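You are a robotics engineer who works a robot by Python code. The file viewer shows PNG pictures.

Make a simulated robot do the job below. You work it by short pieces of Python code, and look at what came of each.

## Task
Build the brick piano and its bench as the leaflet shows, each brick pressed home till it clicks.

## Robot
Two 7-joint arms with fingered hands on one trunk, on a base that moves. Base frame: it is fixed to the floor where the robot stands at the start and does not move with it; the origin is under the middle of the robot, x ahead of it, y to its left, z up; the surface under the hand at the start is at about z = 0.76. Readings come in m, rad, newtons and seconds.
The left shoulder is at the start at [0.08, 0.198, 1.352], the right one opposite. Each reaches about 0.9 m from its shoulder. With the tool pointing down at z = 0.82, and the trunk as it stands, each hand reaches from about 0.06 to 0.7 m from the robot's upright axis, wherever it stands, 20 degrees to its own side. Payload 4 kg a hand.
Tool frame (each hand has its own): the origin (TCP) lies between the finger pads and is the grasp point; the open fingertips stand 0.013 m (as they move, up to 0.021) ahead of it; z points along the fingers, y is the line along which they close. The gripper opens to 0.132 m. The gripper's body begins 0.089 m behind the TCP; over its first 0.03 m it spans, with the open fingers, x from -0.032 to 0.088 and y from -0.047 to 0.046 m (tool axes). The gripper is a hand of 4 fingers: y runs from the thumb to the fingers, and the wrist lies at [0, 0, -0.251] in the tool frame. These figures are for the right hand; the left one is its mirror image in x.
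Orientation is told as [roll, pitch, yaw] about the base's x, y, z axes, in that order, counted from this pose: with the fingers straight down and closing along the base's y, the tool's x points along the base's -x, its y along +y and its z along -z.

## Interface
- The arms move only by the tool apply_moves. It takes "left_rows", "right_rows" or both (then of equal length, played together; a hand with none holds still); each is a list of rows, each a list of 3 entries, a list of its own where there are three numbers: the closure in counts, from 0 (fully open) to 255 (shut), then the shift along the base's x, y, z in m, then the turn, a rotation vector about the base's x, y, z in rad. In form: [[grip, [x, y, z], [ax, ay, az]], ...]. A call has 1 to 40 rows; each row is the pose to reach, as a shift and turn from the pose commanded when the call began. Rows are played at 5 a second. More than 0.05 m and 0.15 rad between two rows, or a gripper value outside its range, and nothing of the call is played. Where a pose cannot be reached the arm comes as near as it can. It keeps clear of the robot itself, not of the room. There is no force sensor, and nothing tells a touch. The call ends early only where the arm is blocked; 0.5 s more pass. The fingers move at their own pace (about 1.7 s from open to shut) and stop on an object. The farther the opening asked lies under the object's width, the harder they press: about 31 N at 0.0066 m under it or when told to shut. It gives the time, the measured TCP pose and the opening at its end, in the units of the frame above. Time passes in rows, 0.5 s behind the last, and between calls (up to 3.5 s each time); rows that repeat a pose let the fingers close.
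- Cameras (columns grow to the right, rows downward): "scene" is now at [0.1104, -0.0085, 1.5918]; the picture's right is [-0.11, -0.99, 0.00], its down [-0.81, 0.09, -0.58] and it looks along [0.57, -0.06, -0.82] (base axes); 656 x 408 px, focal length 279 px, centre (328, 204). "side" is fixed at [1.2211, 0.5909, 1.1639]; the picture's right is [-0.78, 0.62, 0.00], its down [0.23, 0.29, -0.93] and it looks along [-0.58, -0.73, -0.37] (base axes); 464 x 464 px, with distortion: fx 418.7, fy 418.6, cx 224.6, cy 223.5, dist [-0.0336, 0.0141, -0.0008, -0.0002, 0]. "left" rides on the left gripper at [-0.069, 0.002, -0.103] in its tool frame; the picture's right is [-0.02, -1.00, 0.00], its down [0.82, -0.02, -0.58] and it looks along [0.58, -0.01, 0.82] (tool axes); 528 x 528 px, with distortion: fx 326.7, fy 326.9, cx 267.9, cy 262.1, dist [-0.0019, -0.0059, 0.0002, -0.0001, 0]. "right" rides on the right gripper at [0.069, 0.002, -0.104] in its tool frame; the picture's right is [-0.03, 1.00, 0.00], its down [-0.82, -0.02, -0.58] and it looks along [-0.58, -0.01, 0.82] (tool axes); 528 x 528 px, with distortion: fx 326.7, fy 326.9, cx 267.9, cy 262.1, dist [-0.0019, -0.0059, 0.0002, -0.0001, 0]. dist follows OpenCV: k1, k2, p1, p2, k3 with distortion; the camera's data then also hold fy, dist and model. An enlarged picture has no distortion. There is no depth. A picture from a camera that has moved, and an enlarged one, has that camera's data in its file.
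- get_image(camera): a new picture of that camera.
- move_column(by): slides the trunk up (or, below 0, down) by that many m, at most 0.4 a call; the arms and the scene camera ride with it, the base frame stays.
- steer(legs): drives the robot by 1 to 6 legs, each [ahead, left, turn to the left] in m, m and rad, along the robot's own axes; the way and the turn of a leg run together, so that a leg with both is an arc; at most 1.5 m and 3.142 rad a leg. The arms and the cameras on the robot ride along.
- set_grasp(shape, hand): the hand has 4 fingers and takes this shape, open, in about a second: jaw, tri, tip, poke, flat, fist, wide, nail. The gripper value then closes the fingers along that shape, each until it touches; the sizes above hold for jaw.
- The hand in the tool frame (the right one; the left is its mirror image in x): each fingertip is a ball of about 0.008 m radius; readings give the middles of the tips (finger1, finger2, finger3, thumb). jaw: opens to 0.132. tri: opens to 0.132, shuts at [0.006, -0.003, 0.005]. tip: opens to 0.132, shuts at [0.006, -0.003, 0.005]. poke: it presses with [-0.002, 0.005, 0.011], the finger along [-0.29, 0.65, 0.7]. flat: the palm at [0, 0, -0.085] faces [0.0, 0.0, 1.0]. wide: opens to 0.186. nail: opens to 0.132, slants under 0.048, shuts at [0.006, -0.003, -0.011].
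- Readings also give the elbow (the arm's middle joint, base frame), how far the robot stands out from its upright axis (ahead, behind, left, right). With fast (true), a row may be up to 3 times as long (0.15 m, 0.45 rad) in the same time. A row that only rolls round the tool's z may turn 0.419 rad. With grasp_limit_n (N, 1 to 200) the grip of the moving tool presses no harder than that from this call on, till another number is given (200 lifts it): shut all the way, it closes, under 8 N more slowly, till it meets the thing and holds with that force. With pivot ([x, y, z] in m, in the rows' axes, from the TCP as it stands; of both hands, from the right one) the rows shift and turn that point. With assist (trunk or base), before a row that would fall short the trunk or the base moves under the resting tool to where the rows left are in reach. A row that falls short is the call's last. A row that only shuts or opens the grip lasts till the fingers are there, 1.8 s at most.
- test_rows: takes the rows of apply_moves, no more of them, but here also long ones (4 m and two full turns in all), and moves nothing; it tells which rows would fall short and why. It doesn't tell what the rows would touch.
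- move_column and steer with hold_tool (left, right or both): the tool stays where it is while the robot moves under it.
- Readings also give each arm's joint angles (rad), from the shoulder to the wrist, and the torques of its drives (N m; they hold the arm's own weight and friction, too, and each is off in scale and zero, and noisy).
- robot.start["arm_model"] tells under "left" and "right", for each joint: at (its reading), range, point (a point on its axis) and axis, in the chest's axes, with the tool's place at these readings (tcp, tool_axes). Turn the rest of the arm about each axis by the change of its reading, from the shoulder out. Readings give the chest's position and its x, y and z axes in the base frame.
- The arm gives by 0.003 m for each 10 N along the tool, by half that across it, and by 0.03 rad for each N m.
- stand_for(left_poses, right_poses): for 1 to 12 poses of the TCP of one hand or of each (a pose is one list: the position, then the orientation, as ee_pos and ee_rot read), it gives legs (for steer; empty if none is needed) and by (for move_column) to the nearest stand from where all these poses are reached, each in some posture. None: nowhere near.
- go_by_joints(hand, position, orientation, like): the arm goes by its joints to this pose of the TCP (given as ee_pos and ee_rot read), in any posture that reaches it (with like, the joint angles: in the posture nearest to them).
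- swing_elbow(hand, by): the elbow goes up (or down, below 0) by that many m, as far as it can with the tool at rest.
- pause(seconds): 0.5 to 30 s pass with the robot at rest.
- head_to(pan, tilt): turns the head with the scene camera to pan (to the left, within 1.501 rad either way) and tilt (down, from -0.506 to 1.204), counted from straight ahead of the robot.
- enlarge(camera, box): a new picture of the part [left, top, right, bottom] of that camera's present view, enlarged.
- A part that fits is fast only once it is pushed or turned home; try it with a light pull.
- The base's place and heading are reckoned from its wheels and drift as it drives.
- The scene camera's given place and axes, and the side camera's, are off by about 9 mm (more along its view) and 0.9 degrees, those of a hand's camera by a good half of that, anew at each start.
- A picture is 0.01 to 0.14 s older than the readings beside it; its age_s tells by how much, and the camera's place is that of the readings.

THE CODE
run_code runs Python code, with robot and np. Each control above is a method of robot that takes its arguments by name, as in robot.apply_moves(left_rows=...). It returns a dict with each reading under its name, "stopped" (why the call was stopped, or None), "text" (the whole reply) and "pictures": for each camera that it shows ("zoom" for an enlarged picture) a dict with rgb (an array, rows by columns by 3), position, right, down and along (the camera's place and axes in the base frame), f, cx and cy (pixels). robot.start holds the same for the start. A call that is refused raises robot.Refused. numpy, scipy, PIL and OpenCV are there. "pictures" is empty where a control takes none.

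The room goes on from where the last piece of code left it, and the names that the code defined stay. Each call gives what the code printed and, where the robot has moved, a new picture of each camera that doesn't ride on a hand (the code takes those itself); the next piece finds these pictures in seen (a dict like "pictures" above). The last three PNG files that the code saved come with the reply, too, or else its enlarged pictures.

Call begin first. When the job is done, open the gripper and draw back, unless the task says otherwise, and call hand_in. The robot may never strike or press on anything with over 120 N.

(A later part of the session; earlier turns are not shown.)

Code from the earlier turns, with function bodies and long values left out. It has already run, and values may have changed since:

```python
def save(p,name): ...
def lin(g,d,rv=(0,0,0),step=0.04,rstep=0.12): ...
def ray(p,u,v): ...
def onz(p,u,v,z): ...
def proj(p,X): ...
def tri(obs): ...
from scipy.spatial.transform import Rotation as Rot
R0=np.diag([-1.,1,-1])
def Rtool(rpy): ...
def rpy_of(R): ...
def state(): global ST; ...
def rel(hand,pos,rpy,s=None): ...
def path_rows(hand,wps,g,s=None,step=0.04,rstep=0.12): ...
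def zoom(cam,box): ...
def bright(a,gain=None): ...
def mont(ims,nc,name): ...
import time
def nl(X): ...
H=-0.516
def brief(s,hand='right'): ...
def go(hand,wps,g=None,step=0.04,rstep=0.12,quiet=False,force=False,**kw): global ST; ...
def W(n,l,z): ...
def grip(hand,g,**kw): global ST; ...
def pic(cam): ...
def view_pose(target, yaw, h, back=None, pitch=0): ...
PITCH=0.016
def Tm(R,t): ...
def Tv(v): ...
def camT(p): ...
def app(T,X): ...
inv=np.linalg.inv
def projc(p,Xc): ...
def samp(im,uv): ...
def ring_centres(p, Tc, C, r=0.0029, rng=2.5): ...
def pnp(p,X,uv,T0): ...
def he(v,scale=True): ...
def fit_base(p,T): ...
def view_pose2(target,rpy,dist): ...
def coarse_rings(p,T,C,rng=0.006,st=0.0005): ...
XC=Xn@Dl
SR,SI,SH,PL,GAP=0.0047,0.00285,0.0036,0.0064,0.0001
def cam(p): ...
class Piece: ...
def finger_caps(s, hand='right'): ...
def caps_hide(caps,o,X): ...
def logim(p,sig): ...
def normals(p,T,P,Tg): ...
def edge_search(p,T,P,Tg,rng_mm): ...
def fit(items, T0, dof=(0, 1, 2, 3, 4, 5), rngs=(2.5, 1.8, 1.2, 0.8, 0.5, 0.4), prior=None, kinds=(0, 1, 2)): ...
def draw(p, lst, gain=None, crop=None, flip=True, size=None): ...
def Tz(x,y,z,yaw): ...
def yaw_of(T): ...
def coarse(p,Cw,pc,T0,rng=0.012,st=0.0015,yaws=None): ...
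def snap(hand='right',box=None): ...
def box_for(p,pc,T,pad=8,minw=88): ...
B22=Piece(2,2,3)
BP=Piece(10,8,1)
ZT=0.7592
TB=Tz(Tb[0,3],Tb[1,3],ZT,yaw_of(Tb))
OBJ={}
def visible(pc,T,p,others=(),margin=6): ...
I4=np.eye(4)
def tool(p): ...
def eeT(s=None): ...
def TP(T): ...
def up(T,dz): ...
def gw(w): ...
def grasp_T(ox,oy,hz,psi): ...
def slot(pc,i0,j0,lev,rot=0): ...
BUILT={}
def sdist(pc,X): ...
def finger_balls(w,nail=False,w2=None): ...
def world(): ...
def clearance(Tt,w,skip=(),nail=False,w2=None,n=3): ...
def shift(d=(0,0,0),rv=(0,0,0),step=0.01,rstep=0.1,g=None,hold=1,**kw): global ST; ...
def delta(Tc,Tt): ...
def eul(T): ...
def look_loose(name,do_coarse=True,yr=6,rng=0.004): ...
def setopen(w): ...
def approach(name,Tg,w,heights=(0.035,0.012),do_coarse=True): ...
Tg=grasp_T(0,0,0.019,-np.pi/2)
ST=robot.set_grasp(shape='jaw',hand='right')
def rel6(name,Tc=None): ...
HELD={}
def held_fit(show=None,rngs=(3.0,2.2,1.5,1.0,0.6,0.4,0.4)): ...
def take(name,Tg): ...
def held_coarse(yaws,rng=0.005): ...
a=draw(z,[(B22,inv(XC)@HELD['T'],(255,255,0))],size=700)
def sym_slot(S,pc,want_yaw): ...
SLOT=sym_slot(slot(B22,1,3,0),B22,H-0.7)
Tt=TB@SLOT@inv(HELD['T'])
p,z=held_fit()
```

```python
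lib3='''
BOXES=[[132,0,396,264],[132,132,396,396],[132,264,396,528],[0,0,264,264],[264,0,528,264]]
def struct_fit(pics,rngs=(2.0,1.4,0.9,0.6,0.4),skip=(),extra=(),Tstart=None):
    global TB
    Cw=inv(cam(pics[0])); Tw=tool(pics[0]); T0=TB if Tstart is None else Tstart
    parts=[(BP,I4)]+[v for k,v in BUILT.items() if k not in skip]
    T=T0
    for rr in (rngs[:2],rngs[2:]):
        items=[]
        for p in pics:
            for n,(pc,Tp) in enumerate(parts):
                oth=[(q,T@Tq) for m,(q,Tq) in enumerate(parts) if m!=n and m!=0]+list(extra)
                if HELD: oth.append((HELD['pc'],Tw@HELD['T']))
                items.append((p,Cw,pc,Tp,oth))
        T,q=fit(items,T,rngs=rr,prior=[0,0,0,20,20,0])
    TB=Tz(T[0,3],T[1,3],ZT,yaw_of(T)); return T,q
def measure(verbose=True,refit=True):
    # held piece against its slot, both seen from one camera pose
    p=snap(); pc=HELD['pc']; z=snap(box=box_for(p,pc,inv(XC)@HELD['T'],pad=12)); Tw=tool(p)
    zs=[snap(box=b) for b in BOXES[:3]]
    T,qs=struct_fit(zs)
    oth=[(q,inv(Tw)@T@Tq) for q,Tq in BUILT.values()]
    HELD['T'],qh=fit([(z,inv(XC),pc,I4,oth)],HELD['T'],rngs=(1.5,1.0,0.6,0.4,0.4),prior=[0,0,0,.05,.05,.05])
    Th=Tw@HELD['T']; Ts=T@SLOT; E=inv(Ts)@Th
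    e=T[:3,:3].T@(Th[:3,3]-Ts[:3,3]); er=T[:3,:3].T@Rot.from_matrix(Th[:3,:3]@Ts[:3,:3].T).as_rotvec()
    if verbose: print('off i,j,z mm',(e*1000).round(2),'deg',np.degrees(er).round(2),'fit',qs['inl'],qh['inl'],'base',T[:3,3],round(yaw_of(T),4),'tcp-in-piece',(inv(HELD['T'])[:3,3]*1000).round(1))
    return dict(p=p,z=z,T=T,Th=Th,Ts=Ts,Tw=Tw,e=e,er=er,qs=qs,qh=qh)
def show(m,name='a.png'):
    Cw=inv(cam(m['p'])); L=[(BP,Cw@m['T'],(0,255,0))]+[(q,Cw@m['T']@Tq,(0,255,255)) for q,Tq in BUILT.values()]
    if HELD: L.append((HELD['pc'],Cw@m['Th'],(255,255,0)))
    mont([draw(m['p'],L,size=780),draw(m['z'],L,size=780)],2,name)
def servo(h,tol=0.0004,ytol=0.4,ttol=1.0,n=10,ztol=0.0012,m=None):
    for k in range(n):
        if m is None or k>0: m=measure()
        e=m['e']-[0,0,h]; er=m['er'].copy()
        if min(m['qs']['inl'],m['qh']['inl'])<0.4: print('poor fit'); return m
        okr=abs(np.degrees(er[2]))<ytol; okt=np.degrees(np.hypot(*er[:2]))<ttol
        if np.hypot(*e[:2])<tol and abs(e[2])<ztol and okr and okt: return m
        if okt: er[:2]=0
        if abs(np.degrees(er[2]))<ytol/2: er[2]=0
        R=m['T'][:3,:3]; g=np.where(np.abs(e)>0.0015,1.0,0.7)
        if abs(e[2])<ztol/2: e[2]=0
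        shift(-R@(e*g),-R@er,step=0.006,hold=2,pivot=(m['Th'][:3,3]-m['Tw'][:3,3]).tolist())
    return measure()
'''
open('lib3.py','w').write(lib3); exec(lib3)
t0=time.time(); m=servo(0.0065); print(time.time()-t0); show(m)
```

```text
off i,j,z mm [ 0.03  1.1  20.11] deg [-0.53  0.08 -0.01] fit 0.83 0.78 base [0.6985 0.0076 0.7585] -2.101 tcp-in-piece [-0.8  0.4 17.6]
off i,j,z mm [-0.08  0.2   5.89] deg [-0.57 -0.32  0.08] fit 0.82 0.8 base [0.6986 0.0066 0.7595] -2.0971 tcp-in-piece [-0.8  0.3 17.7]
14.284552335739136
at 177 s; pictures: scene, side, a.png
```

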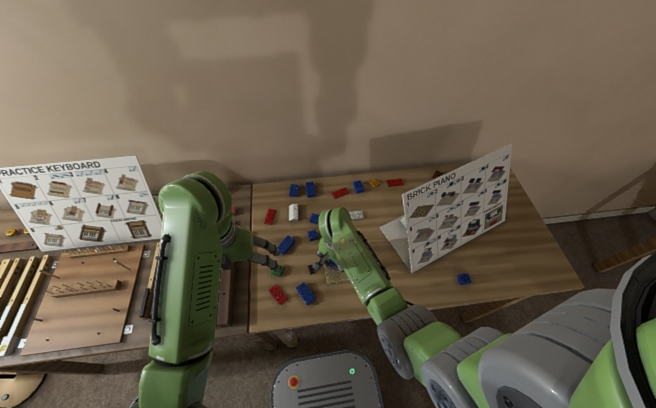

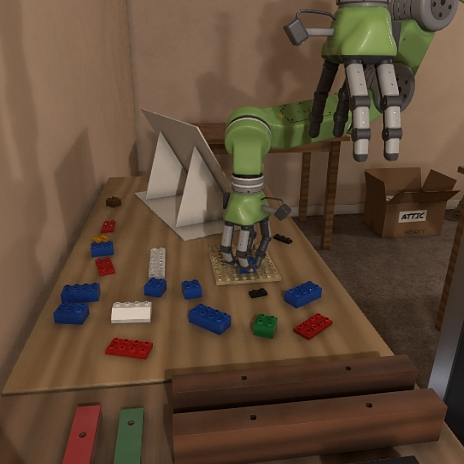

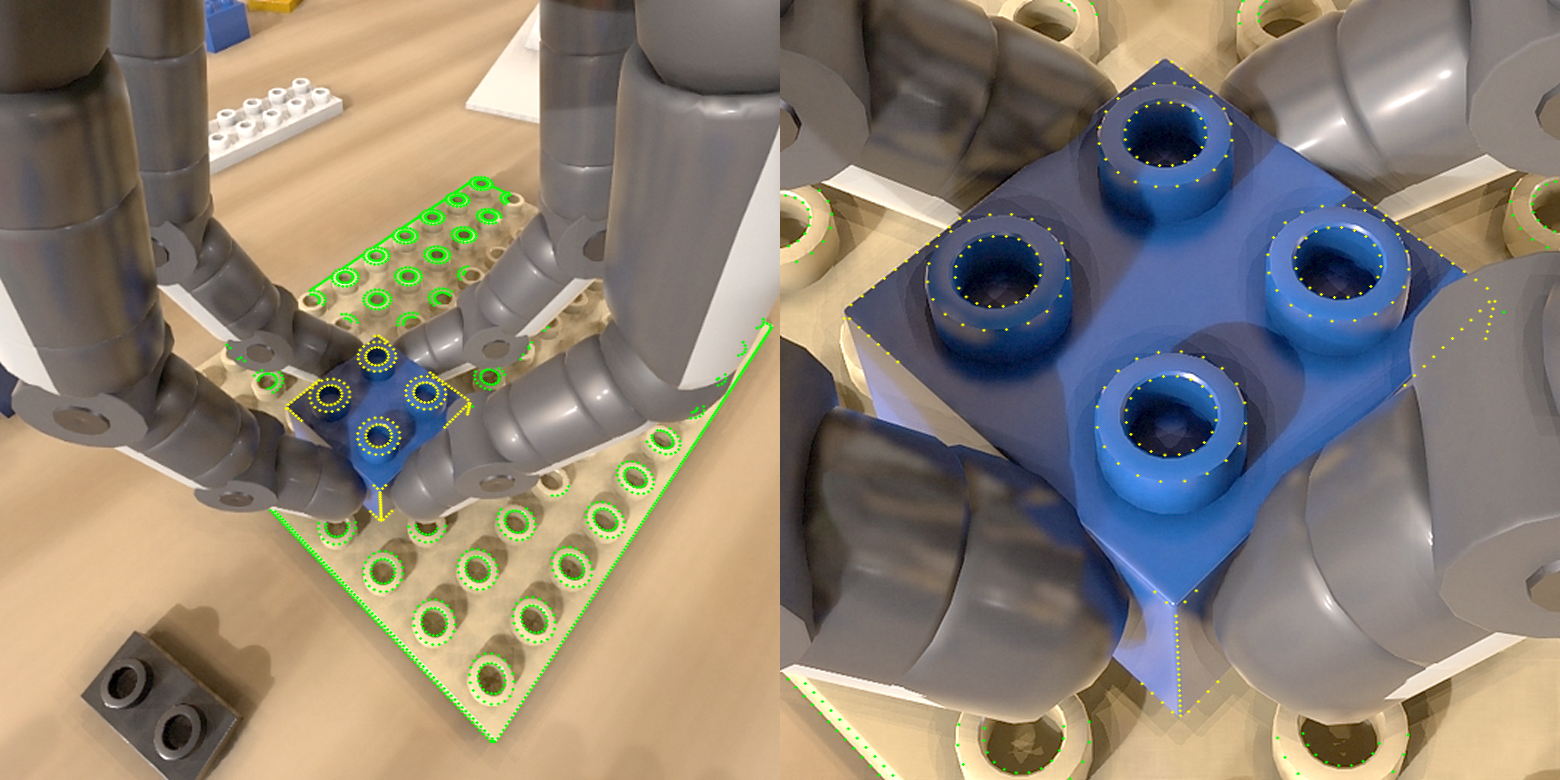

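```python
tot=0
for k in range(4):
    shift([0,0,-0.002],step=0.001,hold=1); tot+=2
    print(tot,ST['right_ee_pos'],ST['right_joint torques'],ST['right_grip_width']); m=measure()
show(m)
```

```text
2 [0.7243, 0.0508, 0.7873] [0.76, 9.08, 10.06, 6.08, 0.05, 0.09, 0.09] 0.0141
off i,j,z mm [-0.66 -0.94  4.35] deg [-0.54 -0.32  0.07] fit 0.81 0.79 base [0.6988 0.0068 0.76  ] -2.0973 tcp-in-piece [-0.8  0.3 17.7]
4 [0.7243, 0.0492, 0.7873] [0.28, 8.32, 8.15, 4.45, 0.31, 0.22, 0.12] 0.0142
off i,j,z mm [0.31 0.46 2.94] deg [-0.39 -0.23  0.02] fit 0.82 0.79 base [0.6979 0.0079 0.7596] -2.0965 tcp-in-piece [-0.7  0.3 17.6]
6 [0.7243, 0.0491, 0.787] [0.98, 7.21, 7.8, 4.31, -0.1, -0.08, 0.12] 0.0142
off i,j,z mm [0.34 0.45 2.8 ] deg [-0.47 -0.17 -0.01] fit 0.81 0.79 base [0.6979 0.008  0.7597] -2.0966 tcp-in-piece [-0.7  0.2 17.5]
8 [0.7247, 0.0493, 0.7846] [0.74, 6.57, 6.92, 3.27, 0.0, -0.25, 0.09] 0.0153
off i,j,z mm [0.26 0.45 2.32] deg [-1.47 -0.07  0.06] fit 0.83 0.8 base [0.6985 0.0085 0.7581] -2.0965 tcp-in-piece [-0.6  0.2 17. ]
at 181 s; pictures: scene, side, a.png
```

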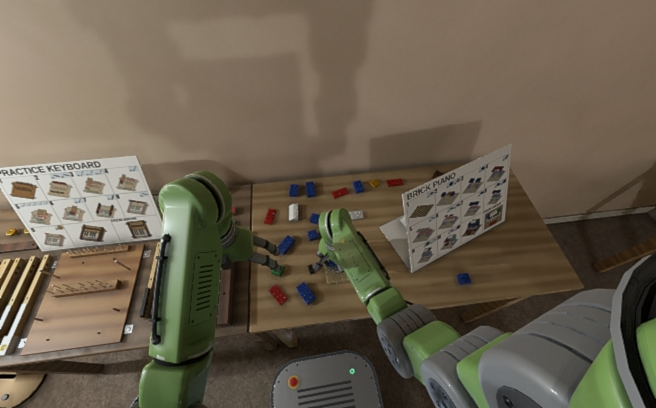

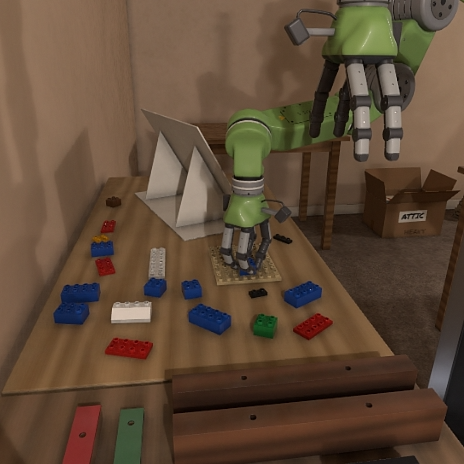

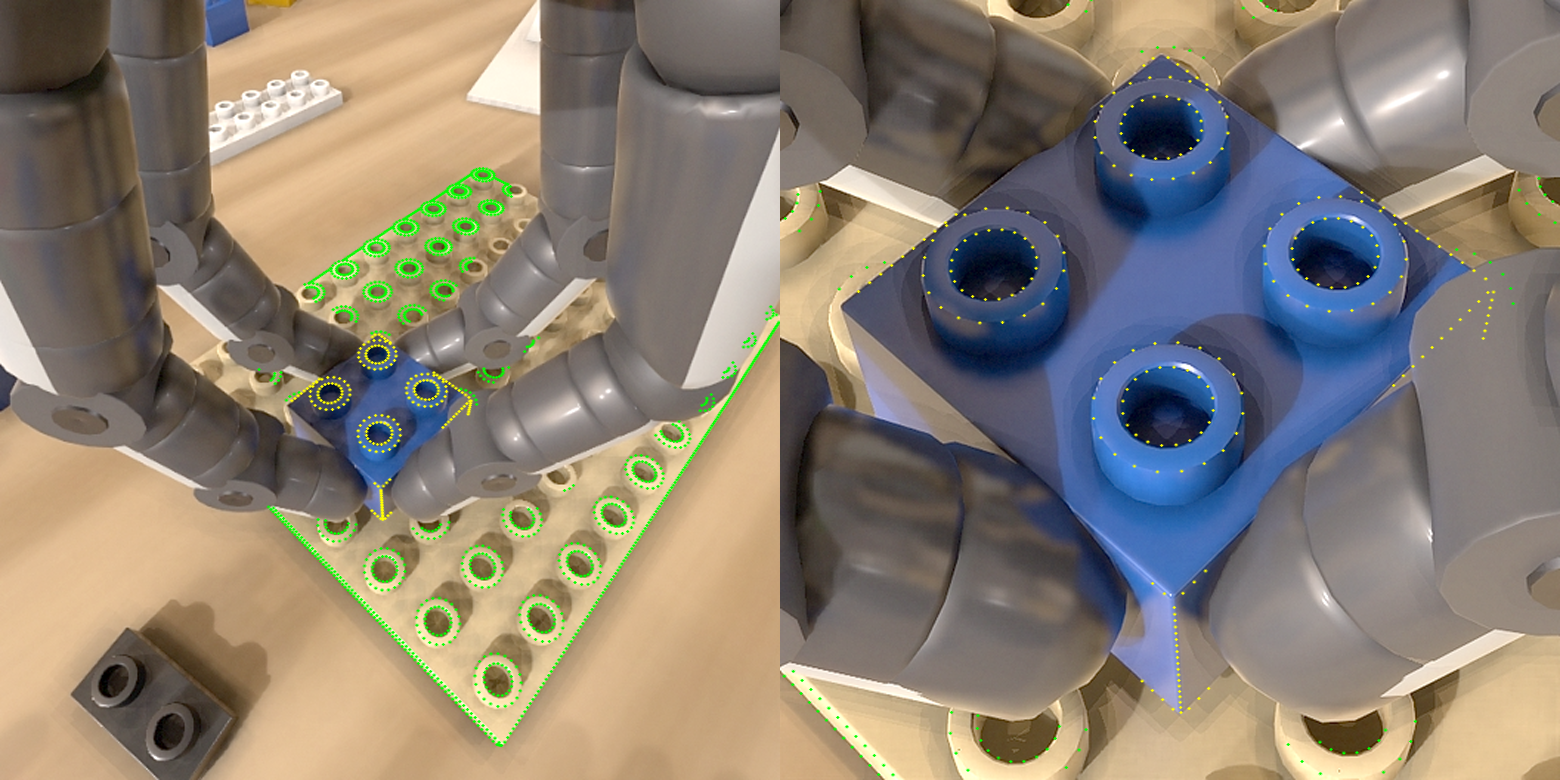

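```python
for k in range(4):
    shift([0,0,-0.002],step=0.001,hold=1); tot+=2
    print(tot,ST['right_ee_pos'],ST['right_joint torques'],ST['right_grip_width']); m=measure()
    if m['e'][2]<0.0004: break
show(m); print(ST['text'])
```

```text
10 [0.7247, 0.0482, 0.7829] [0.88, 7.26, 7.06, 3.47, -0.03, -0.37, 0.1] 0.0153
off i,j,z mm [0.16 0.19 0.68] deg [-1.82  0.1  -0.02] fit 0.83 0.81 base [0.6996 0.0083 0.7595] -2.0969 tcp-in-piece [-0.6  0.1 16.8]
12 [0.7248, 0.0482, 0.7827] [0.76, 6.23, 6.44, 2.98, -0.01, -0.49, 0.1] 0.0154
off i,j,z mm [0.11 0.16 0.61] deg [-1.8   0.03 -0.03] fit 0.84 0.83 base [0.6997 0.0083 0.7596] -2.097 tcp-in-piece [-0.6  0.  16.7]
14 [0.7248, 0.0482, 0.7826] [0.76, 5.71, 5.22, 1.78, 0.13, -0.66, 0.1] 0.0158
off i,j,z mm [0.16 0.21 0.49] deg [-1.82 -0.17 -0.03] fit 0.83 0.81 base [0.6996 0.0082 0.7595] -2.0972 tcp-in-piece [-0.6  0.  16.6]
16 [0.725, 0.0483, 0.7824] [0.39, 4.32, 3.36, 0.31, 0.42, -0.94, 0.14] 0.0163
off i,j,z mm [0.15 0.21 0.43] deg [-1.77 -0.25 -0.06] fit 0.83 0.82 base [0.6986 0.0089 0.76  ] -2.0966 tcp-in-piece [-0.5 -0.1 16.5]
t: 185.2
left_ee_pos: [0.7595, 0.2844, 1.0727]
left_ee_rot: [0.0, -0.006, -0.515]
left_grip_width: 0.1321
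left_shape: jaw
left_fingertips: [[-0.0182, 0.0738, 0.0053], [0.0185, 0.0735, 0.0051], [0.0179, -0.0742, 0.0053], [-0.0183, -0.0742, 0.0047]]
left_joint angles: [-0.215, -0.876, 1.529, 1.398, 1.895, 2.808, -2.602]
left_joint torques: [-0.86, 4.16, 10.07, 6.25, 0.03, 0.08, -0.05]
left_elbow: [0.5467, 0.4745, 1.212]
right_ee_pos: [0.725, 0.0483, 0.7824]
right_ee_rot: [0.01, 0.005, -1.311]
right_grip_width: 0.0163
right_shape: jaw
right_fingertips: [[0.0181, 0.01, 0.0022], [-0.0178, 0.0097, 0.0033], [-0.0176, -0.0117, 0.0034], [0.0191, -0.0098, 0.0028]]
right_joint angles: [-0.286, 0.066, 0.178, 1.189, 2.627, 1.716, 2.128]
right_joint torques: [0.39, 4.32, 3.36, 0.31, 0.42, -0.94, 0.14]
right_elbow: [0.438, 0.1146, 1.1134]
right joints allow a turn about the tool's z of: [0.873, -5.236]
trunk travel left (down, up): [-0.842, -0.002]
robot x, y, heading: [0.3776, 0.3433, -0.516]
stands out: [0.505, 0.275, 0.289, 0.282]
chest position: [0.3758, 0.3452, 1.4319]
chest axes: [[0.8702, -0.4927, 0.0018], [0.4927, 0.8702, -0.0002], [-0.0015, 0.0011, 1.0]]
head pan, tilt: [-0.152, 1.0]
at 185 s; pictures: scene, side, a.png
```

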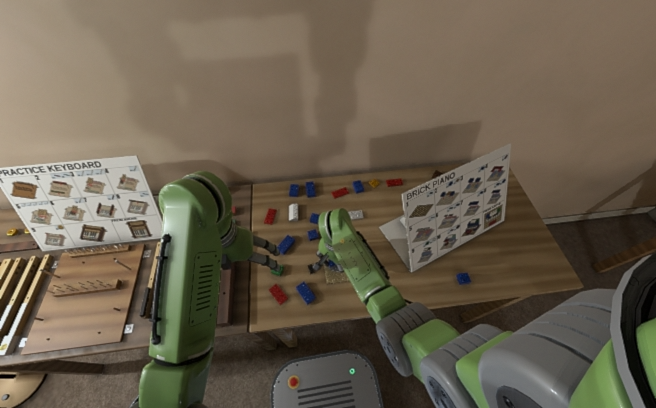

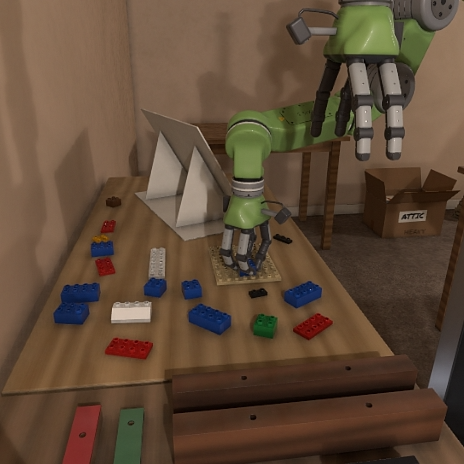

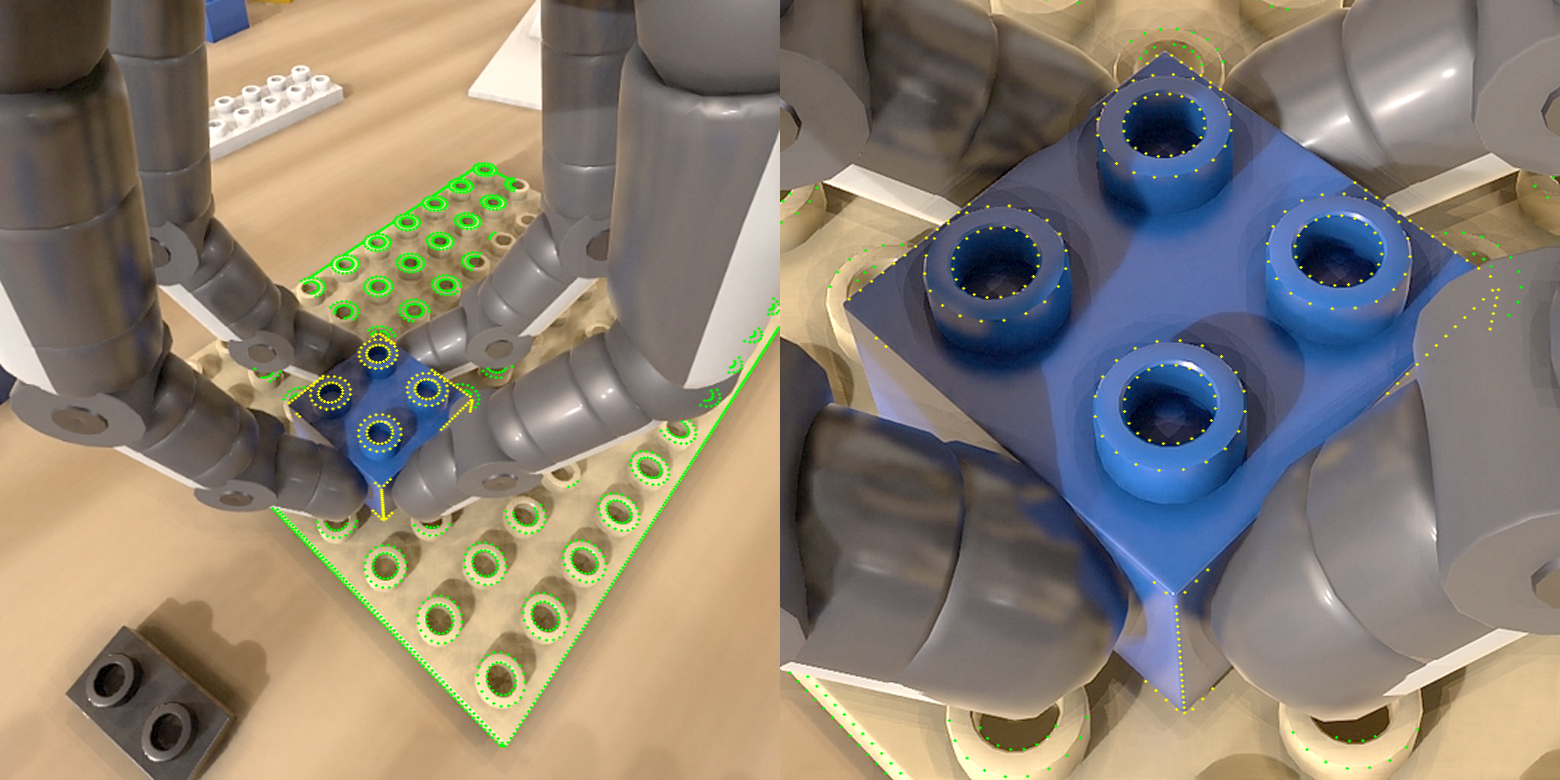

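```python
shift([0,0,0.008],step=0.003); m=measure()
grip('right',gw(0.04)); state(); print(ST['right_fingertips'])
def placed():
    BUILT[HELD['name']]=(HELD['pc'],SLOT); n=HELD['name']; HELD.clear(); return n
def check(name,Tg=None,verbose=True,rngs=(3,2.2,1.5,1.0,0.6,0.4,0.4)):
    pc,S=BUILT[name]; p=snap(); Cw=inv(cam(p)); zs=[snap(box=b) for b in BOXES[:3]]
    T,qs=struct_fit(zs,skip=[name],extra=[(pc,TB@S)])
    z=snap(box=box_for(p,pc,Cw@T@S,pad=12)); oth=[(q,T@Tq) for k,(q,Tq) in BUILT.items() if k!=name]
    Th,qh=fit([(z,Cw,pc,I4,oth)],T@S@(Tz(0,0,0.001,0) if Tg is None else Tg),rngs=rngs,prior=[0,0,0,.05,.05,.05]); Ts=T@S
    e=T[:3,:3].T@(Th[:3,3]-Ts[:3,3]); er=T[:3,:3].T@Rot.from_matrix(Th[:3,:3]@Ts[:3,:3].T).as_rotvec()
    if verbose: print(name,'off i,j,z mm',(e*1000).round(2),'deg',np.degrees(er).round(2),'fit',qs['inl'],qh['inl'],'base',T[:3,3],round(yaw_of(T),4))
    return dict(p=p,z=z,T=T,Th=Th,Ts=Ts,Tw=tool(p),e=e,er=er,qs=qs,qh=qh)
placed(); shift([0,0,0.02],step=0.007); m=check('b22a'); show(m)
```

```text
off i,j,z mm [0.24 0.23 0.33] deg [-1.78 -0.3  -0.13] fit 0.83 0.8 base [0.6978 0.0079 0.7582] -2.0969 tcp-in-piece [-0.6  0.1 16.8]
[[0.0177, 0.0291, 0.006], [-0.0178, 0.0275, 0.0052], [-0.0179, -0.0299, 0.0056], [0.0179, -0.0281, 0.0049]]
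b22a off i,j,z mm [-0.37 -1.15 -0.19] deg [-2.2  -1.02 -3.  ] fit 0.45 0.55 base [0.6978 0.0072 0.7588] -2.0934
at 190 s; pictures: scene, side, a.png
```

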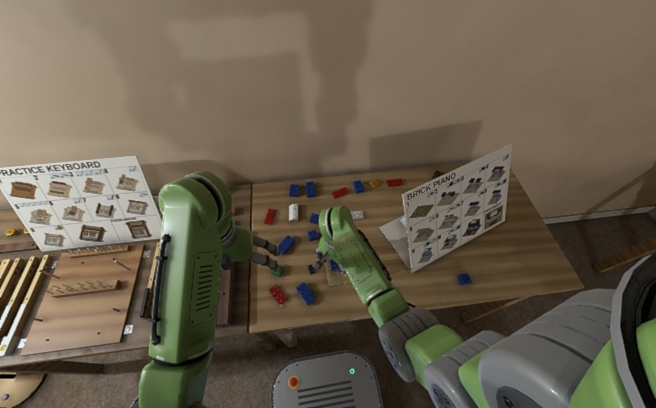

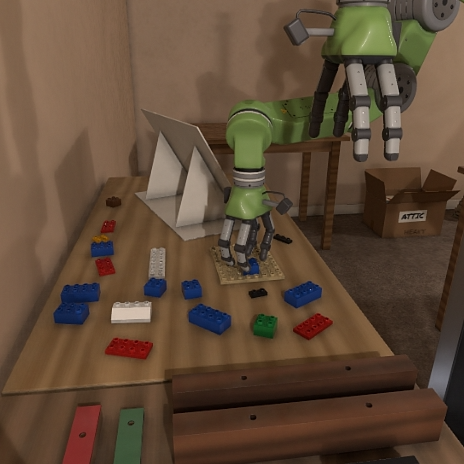

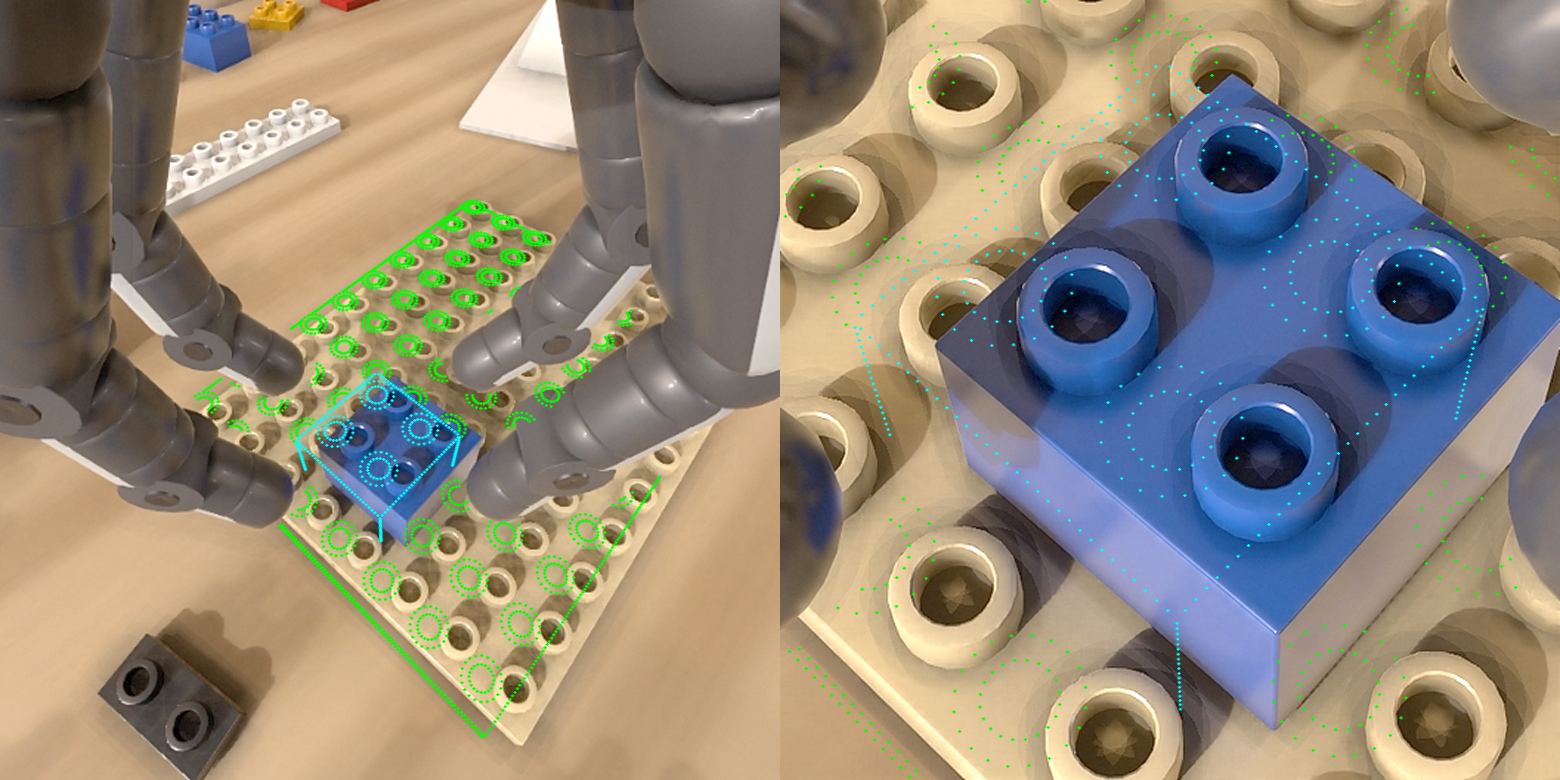

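```python
TB0=TB.copy()
def refind(rng=0.008,yr=6):
    global TB
    p=snap(); Cw=inv(cam(p)); best=(-1,None)
    im=logim(p,0.9); gy,gx=np.gradient(im,axis=(0,1)); o=np.arange(-rng,rng+1e-9,0.001); off=np.array([[a,b,0] for a in o for b in o])
    parts=[(BP,I4)]+list(BUILT.values()); Ps=[];Ts=[]
    for n,(pc,Tp) in enumerate(parts):
        oth=[(q,Cw@TB@Tq) for m,(q,Tq) in enumerate(parts) if m!=n and m!=0]
        if HELD: oth.append((HELD['pc'],inv(XC)@HELD['T']))
        ok=visible(pc,Cw@TB@Tp,p,oth); Ps.append(app(Tp,pc.P[ok]));Ts.append(pc.T[ok]@Tp[:3,:3].T)
    Ps=np.concatenate(Ps);Ts=np.concatenate(Ts); k=max(1,len(Ps)//700); Ps=Ps[::k];Ts=Ts[::k]
    for y in np.radians(np.arange(-yr,yr+.01,0.75)):
        T1=TB@Tz(0,0,0,y); uv,nr=normals(p,Cw@T1,Ps,Ts)
        q=projc(p,app(Cw,app(T1,Ps)[None]+off[:,None])); iu=np.clip(np.rint(q[...,0]).astype(int),0,527); iv=np.clip(np.rint(q[...,1]).astype(int),0,527)
        sc=np.sqrt(np.linalg.norm(gx[iv,iu]*nr[None,:,0,None]+gy[iv,iu]*nr[None,:,1,None],axis=-1)).mean(1); k=sc.argmax()
        if sc[k]>best[0]: best=(sc[k],Tm(np.eye(3),off[k])@T1)
    TB=best[1]; print('refind',TB[:3,3],round(yaw_of(TB),4))
refind(); m=check('b22a'); show(m)
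```

```text
refind [0.6918 0.0072 0.7592] -2.0672
b22a off i,j,z mm [ 0.5   0.38 -0.21] deg [-1.56 -0.31 -0.03] fit 0.82 0.86 base [0.6923 0.0076 0.7597] -2.0683
at 190 s; pictures: a.png
```

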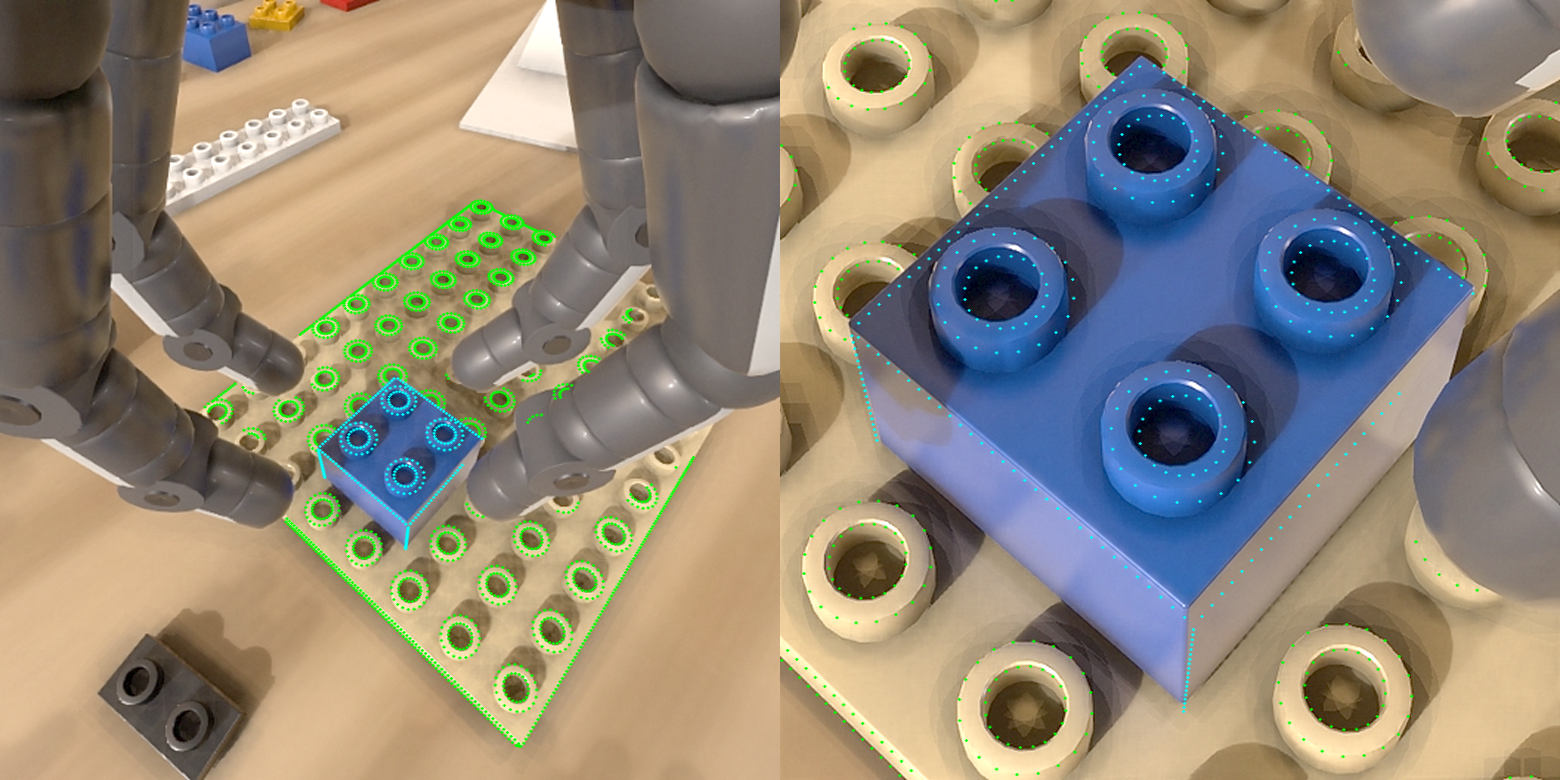

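```python
_check=check
def check(name,**kw):
    m=_check(name,**kw); pc,S=BUILT[name]; T=m['T']; oth=[(q,T@Tq) for k,(q,Tq) in BUILT.items() if k!=name]
    E=inv(T@S)@m['Th']; T1=T@S@Tm(Rot.from_euler('xy',Rot.from_matrix(E[:3,:3]).as_euler('xyz')[:2]).as_matrix(),[0,0,E[2,3]])
    Th,qh=fit([(m['z'],inv(cam(m['p'])),pc,I4,oth)],T1,dof=(2,3,4),rngs=(1.2,0.8,0.5,0.4))
    E=inv(T@S)@Th; cz=app(E,[[sx*pc.a,sy*pc.b,0] for sx in(-1,1) for sy in(-1,1)])[:,2]
    print('   on-grid fit: z',round(E[2,3]*1000,2),'deg',eul(E),'corner gaps',(cz*1000).round(2),qh['inl']); m['gaps']=cz; return m
def tool_at(i,j,z,psi):
    # tool pose over baseplate point (stud units, i=0 is the middle of the first stud); psi=0: closing along i, camera in front
    return TB@Tz((i-4.5)*PITCH,(j-3.5)*PITCH,z,np.pi/2+psi)@Tm(R0,[0,0,0])
def torq(): return np.array(ST['right_joint torques'])
def fz_est(t0):
    am=robot.start['arm_model']['right']; q=np.array(ST['right_joint angles'])-np.array(am['at'])
    T=np.eye(4); ax=[];pt=[]
    for k in range(7):
        a=np.array(am['axis'][k]);p_=np.array(am['point'][k]); ax.append(T[:3,:3]@a); pt.append(app(T,p_))
        R=Rot.from_rotvec(a*q[k]).as_matrix(); T=T@Tm(R,p_-R@p_)
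    tcp=app(T,am['tcp']); J=np.array([np.cross(a,tcp-p_) for a,p_ in zip(ax,pt)])
    return -np.linalg.lstsq(J[:4],(torq()-t0)[:4],rcond=0.05)[0].round(1)
m=check('b22a')
shift([0,0,0.02],step=0.01); grip('right',255); state()
Tp=tool_at(1.5,3.5,PL*4+0.0167,0)@Tz(-0.018,0,0,0)
go('right',[TP(up(Tp,0.025)),TP(up(Tp,0.006))],step=0.02); state(); print(ST['right_fingertips'])
m=check('b22a'); Tp=tool_at(1.5,3.5,PL*4+0.0167,0)@Tz(-0.018,0,0,0); print(delta(m['Tw'],Tp)); show(m)
```

```text
b22a off i,j,z mm [ 0.49  0.38 -0.21] deg [-1.57 -0.31 -0.04] fit 0.82 0.86 base [0.6923 0.0076 0.7597] -2.0683
   on-grid fit: z 0.48 deg [ 1.99 -0.25 -0.02] corner gaps [-0.14  0.97  0.    1.11] 0.7
right pos [0.7324, 0.0404, 0.8073] rot [0.001, 0.007, -0.497] w 0.0003 stopped None
[[0.0178, 0.005, 0.0052], [-0.0187, 0.0047, 0.0046], [-0.0186, -0.0053, 0.0053], [0.0184, -0.0044, 0.0048]]
b22a off i,j,z mm [ 0.05  0.51 -0.3 ] deg [-1.61 -0.23  0.18] fit 0.83 0.87 base [0.6922 0.0078 0.759 ] -2.0681
   on-grid fit: z 0.42 deg [ 2.2   0.02 -0.01] corner gaps [-0.18  1.04 -0.2   1.02] 0.65
(array([-0.0004,  0.001 , -0.0059]), array([-0.0021, -0.0024,  0.0013]))
at 195 s; pictures: scene, side, a.png
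```

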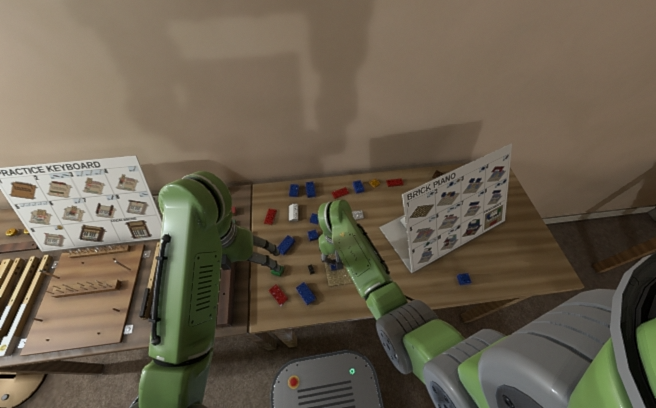

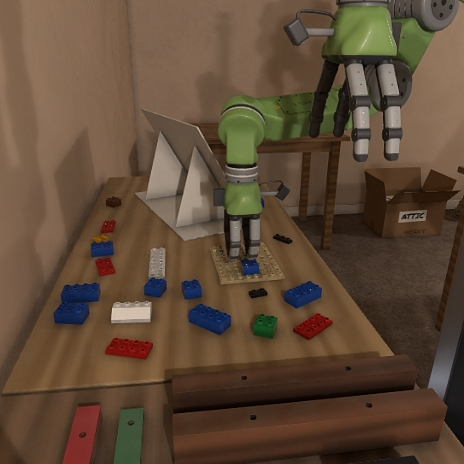

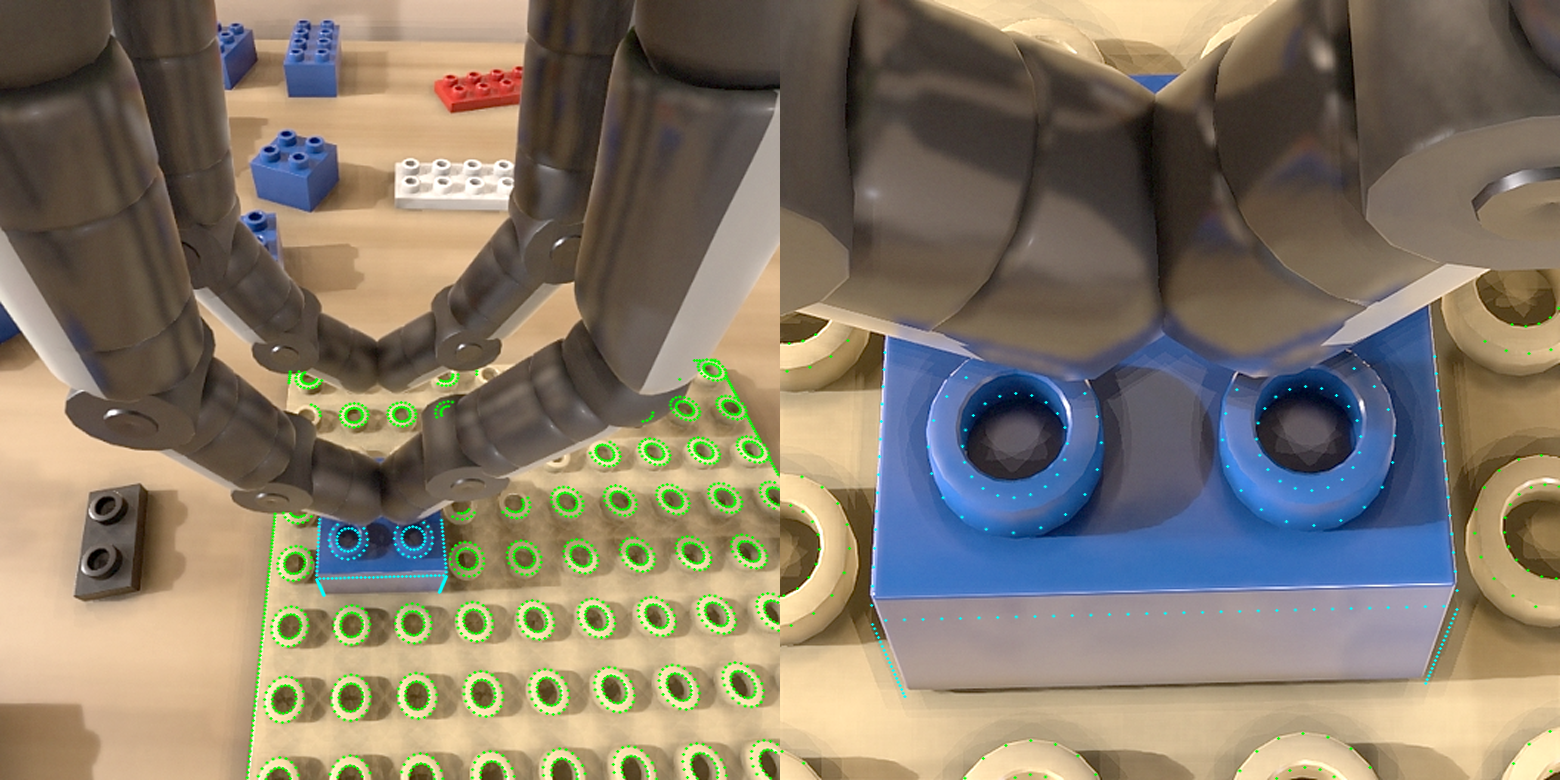

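```python
d,_=delta(m['Tw'],Tp); shift(d+[0,0,0.002],step=0.003); t0=torq(); shift([0,0,-0.002]); tot=0
for k in range(6):
    shift([0,0,-0.003],step=0.0015); tot+=3
    print(tot,'F',fz_est(t0),ST['right_fingertips']); m=check('b22a'); print('   tool-contact',(-delta(m['Tw'],up(Tp,0))[0]*1000).round(1))
    if m['gaps'].max()<0.0003: break
show(m)
```

```text
3 F [-5.4 -2.7 13.3] [[0.0178, 0.005, 0.0052], [-0.0187, 0.0047, 0.0046], [-0.0186, -0.0053, 0.0053], [0.0186, -0.0053, 0.0053]]
b22a off i,j,z mm [ 0.05  0.7  -0.39] deg [ 0.67 -0.53  0.27] fit 0.86 0.87 base [0.6917 0.0082 0.7607] -2.0686
   on-grid fit: z 0.34 deg [ 0.38  0.27 -0.  ] corner gaps [0.31 0.52 0.16 0.37] 0.59
   tool-contact [-0.3  0.   3.6]
6 F [-6.9 -4.1 19.9] [[0.0178, 0.005, 0.0052], [-0.0187, 0.0047, 0.0046], [-0.0186, -0.0053, 0.0053], [0.0186, -0.0053, 0.0053]]
b22a off i,j,z mm [ 0.04  0.69 -0.48] deg [ 0.63 -0.23  0.27] fit 0.85 0.86 base [0.6917 0.0083 0.7607] -2.0686
   on-grid fit: z 0.13 deg [ 0.53 -0.01 -0.  ] corner gaps [-0.02  0.27 -0.01  0.28] 0.57
   tool-contact [-0.2 -0.1  3.3]
at 198 s; pictures: scene, side, a.png
```

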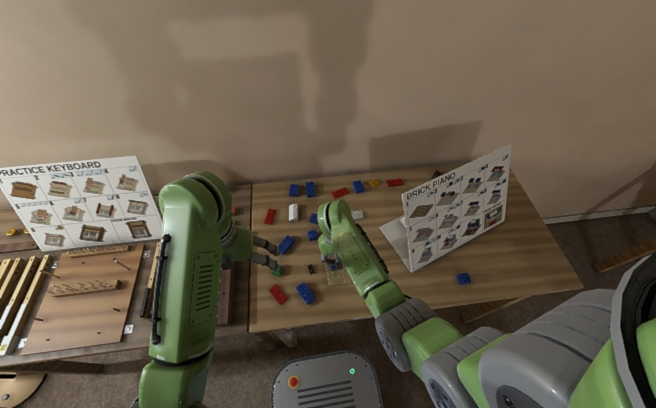

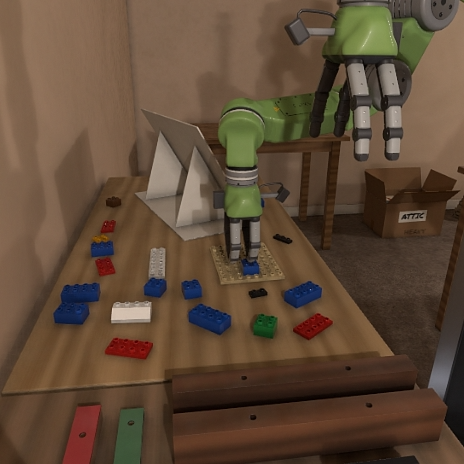

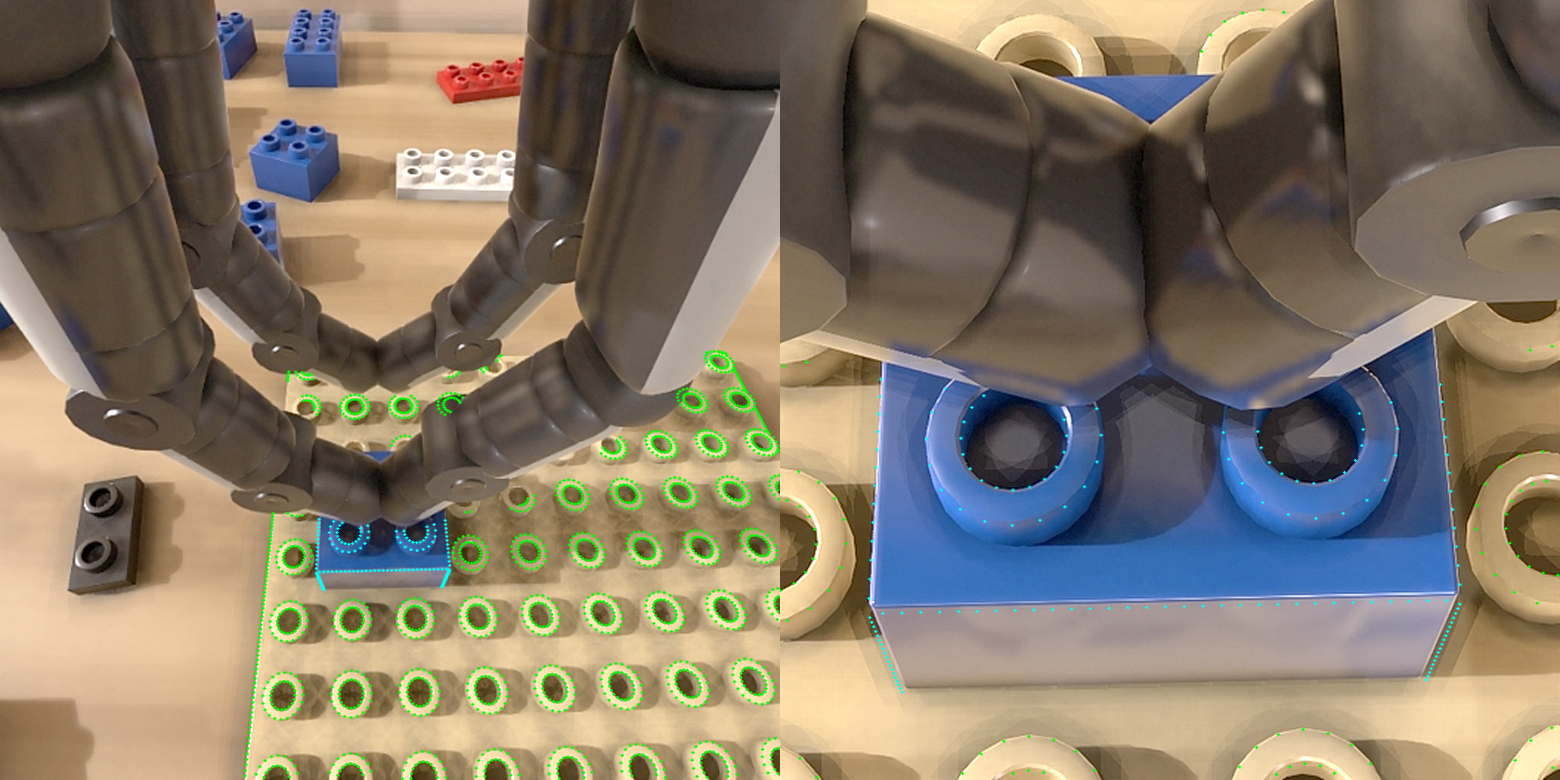

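```python
for k in range(2):
    shift([0,0,-0.003],step=0.0015); tot+=3
    print(tot,'F',fz_est(t0),ST['right_fingertips']); m=check('b22a'); print('   tool-contact',(-delta(m['Tw'],up(Tp,0))[0]*1000).round(1))
shift([0,0,0.03],step=0.005); grip('right',100); state()
MS=[]
for psi in (0,0.8):
    go('right',[TP(tool_at(1.5,3.5,PL*4+0.02,psi))],quiet=True); state(); m=check('b22a'); MS.append(m)
show(m)
for m in MS:
  for GAP in (0.0001,0.0002,0.0003,0.0004):
    pc=Piece(2,2,3); Th,q=fit([(m['z'],inv(cam(m['p'])),pc,I4,[])],m['Ts'],rngs=(1,0.6,0.4,0.4)); E=inv(m['Ts'])@Th; print(GAP,(E[:3,3]*1000).round(2),eul(E),q)
GAP=0.0001
```

```text
9 F [-11.   -5.6  30.2] [[0.0178, 0.005, 0.0052], [-0.0187, 0.0047, 0.0046], [-0.0186, -0.0053, 0.0053], [0.0185, -0.0044, 0.0036]]
b22a off i,j,z mm [ 0.02  0.69 -0.54] deg [ 0.57 -0.24  0.33] fit 0.86 0.86 base [0.6927 0.0075 0.7579] -2.0687
   on-grid fit: z 0.04 deg [ 0.55  0.05 -0.  ] corner gaps [-0.1   0.21 -0.13  0.18] 0.59
   tool-contact [ 1.1 -1.1 -0. ]
12 F [-10.6  -6.4  32. ] [[0.0178, 0.005, 0.0052], [-0.0187, 0.0047, 0.0046], [-0.0186, -0.0053, 0.0053], [0.0185, -0.0044, 0.0036]]
b22a off i,j,z mm [ 0.02  0.69 -0.52] deg [ 0.62 -0.21  0.22] fit 0.84 0.88 base [0.6927 0.0076 0.7579] -2.0686
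   on-grid fit: z -0.01 deg [ 0.6   0.08 -0.  ] corner gaps [-0.15  0.18 -0.2   0.14] 0.6
   tool-contact [ 1.4 -1.1 -0.3]
b22a off i,j,z mm [-0.02  0.75 -0.73] deg [ 0.32 -0.01  0.04] fit 0.84 0.85 base [0.6924 0.0073 0.7586] -2.0688
   on-grid fit: z 0.07 deg [ 0.51  0.07 -0.  ] corner gaps [-0.05  0.23 -0.09  0.19] 0.75
b22a off i,j,z mm [-0.58  0.54 -0.91] deg [ 0.29  0.3  -0.12] fit 0.84 0.92 base [0.693  0.0084 0.7587] -2.0689
   on-grid fit: z -0.05 deg [0.41 0.41 0.  ] corner gaps [-0.05  0.18 -0.28 -0.05] 0.66
0.0001 [ 0.02 -0.76 -0.73] [-0.33  0.02  0.03] {'n': 355, 'inl': 0.85, 'med': 0.057}
0.0002 [ 0.01 -0.41 -0.09] [-0.36  0.05  0.03] {'n': 352, 'inl': 0.86, 'med': 0.058}
0.0003 [ 0.01 -0.08  0.51] [-0.42  0.08  0.02] {'n': 351, 'inl': 0.87, 'med': 0.063}
0.0004 [0.01 0.25 1.13] [-0.48  0.11  0.02] {'n': 348, 'inl': 0.8, 'med': 0.063}
0.0001 [ 0.57 -0.55 -0.9 ] [-0.29 -0.3  -0.07] {'n': 403, 'inl': 0.92, 'med': 0.052}
0.0002 [ 0.34 -0.31 -0.27] [-0.29 -0.33 -0.07] {'n': 403, 'inl': 0.96, 'med': 0.059}
0.0003 [ 0.1  -0.07  0.35] [-0.31 -0.35 -0.07] {'n': 403, 'inl': 0.91, 'med': 0.054}
0.0004 [-0.13  0.18  1.02] [-0.36 -0.4  -0.15] {'n': 403, 'inl': 0.85, 'med': 0.055}
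at 206 s; pictures: scene, side, a.png
```

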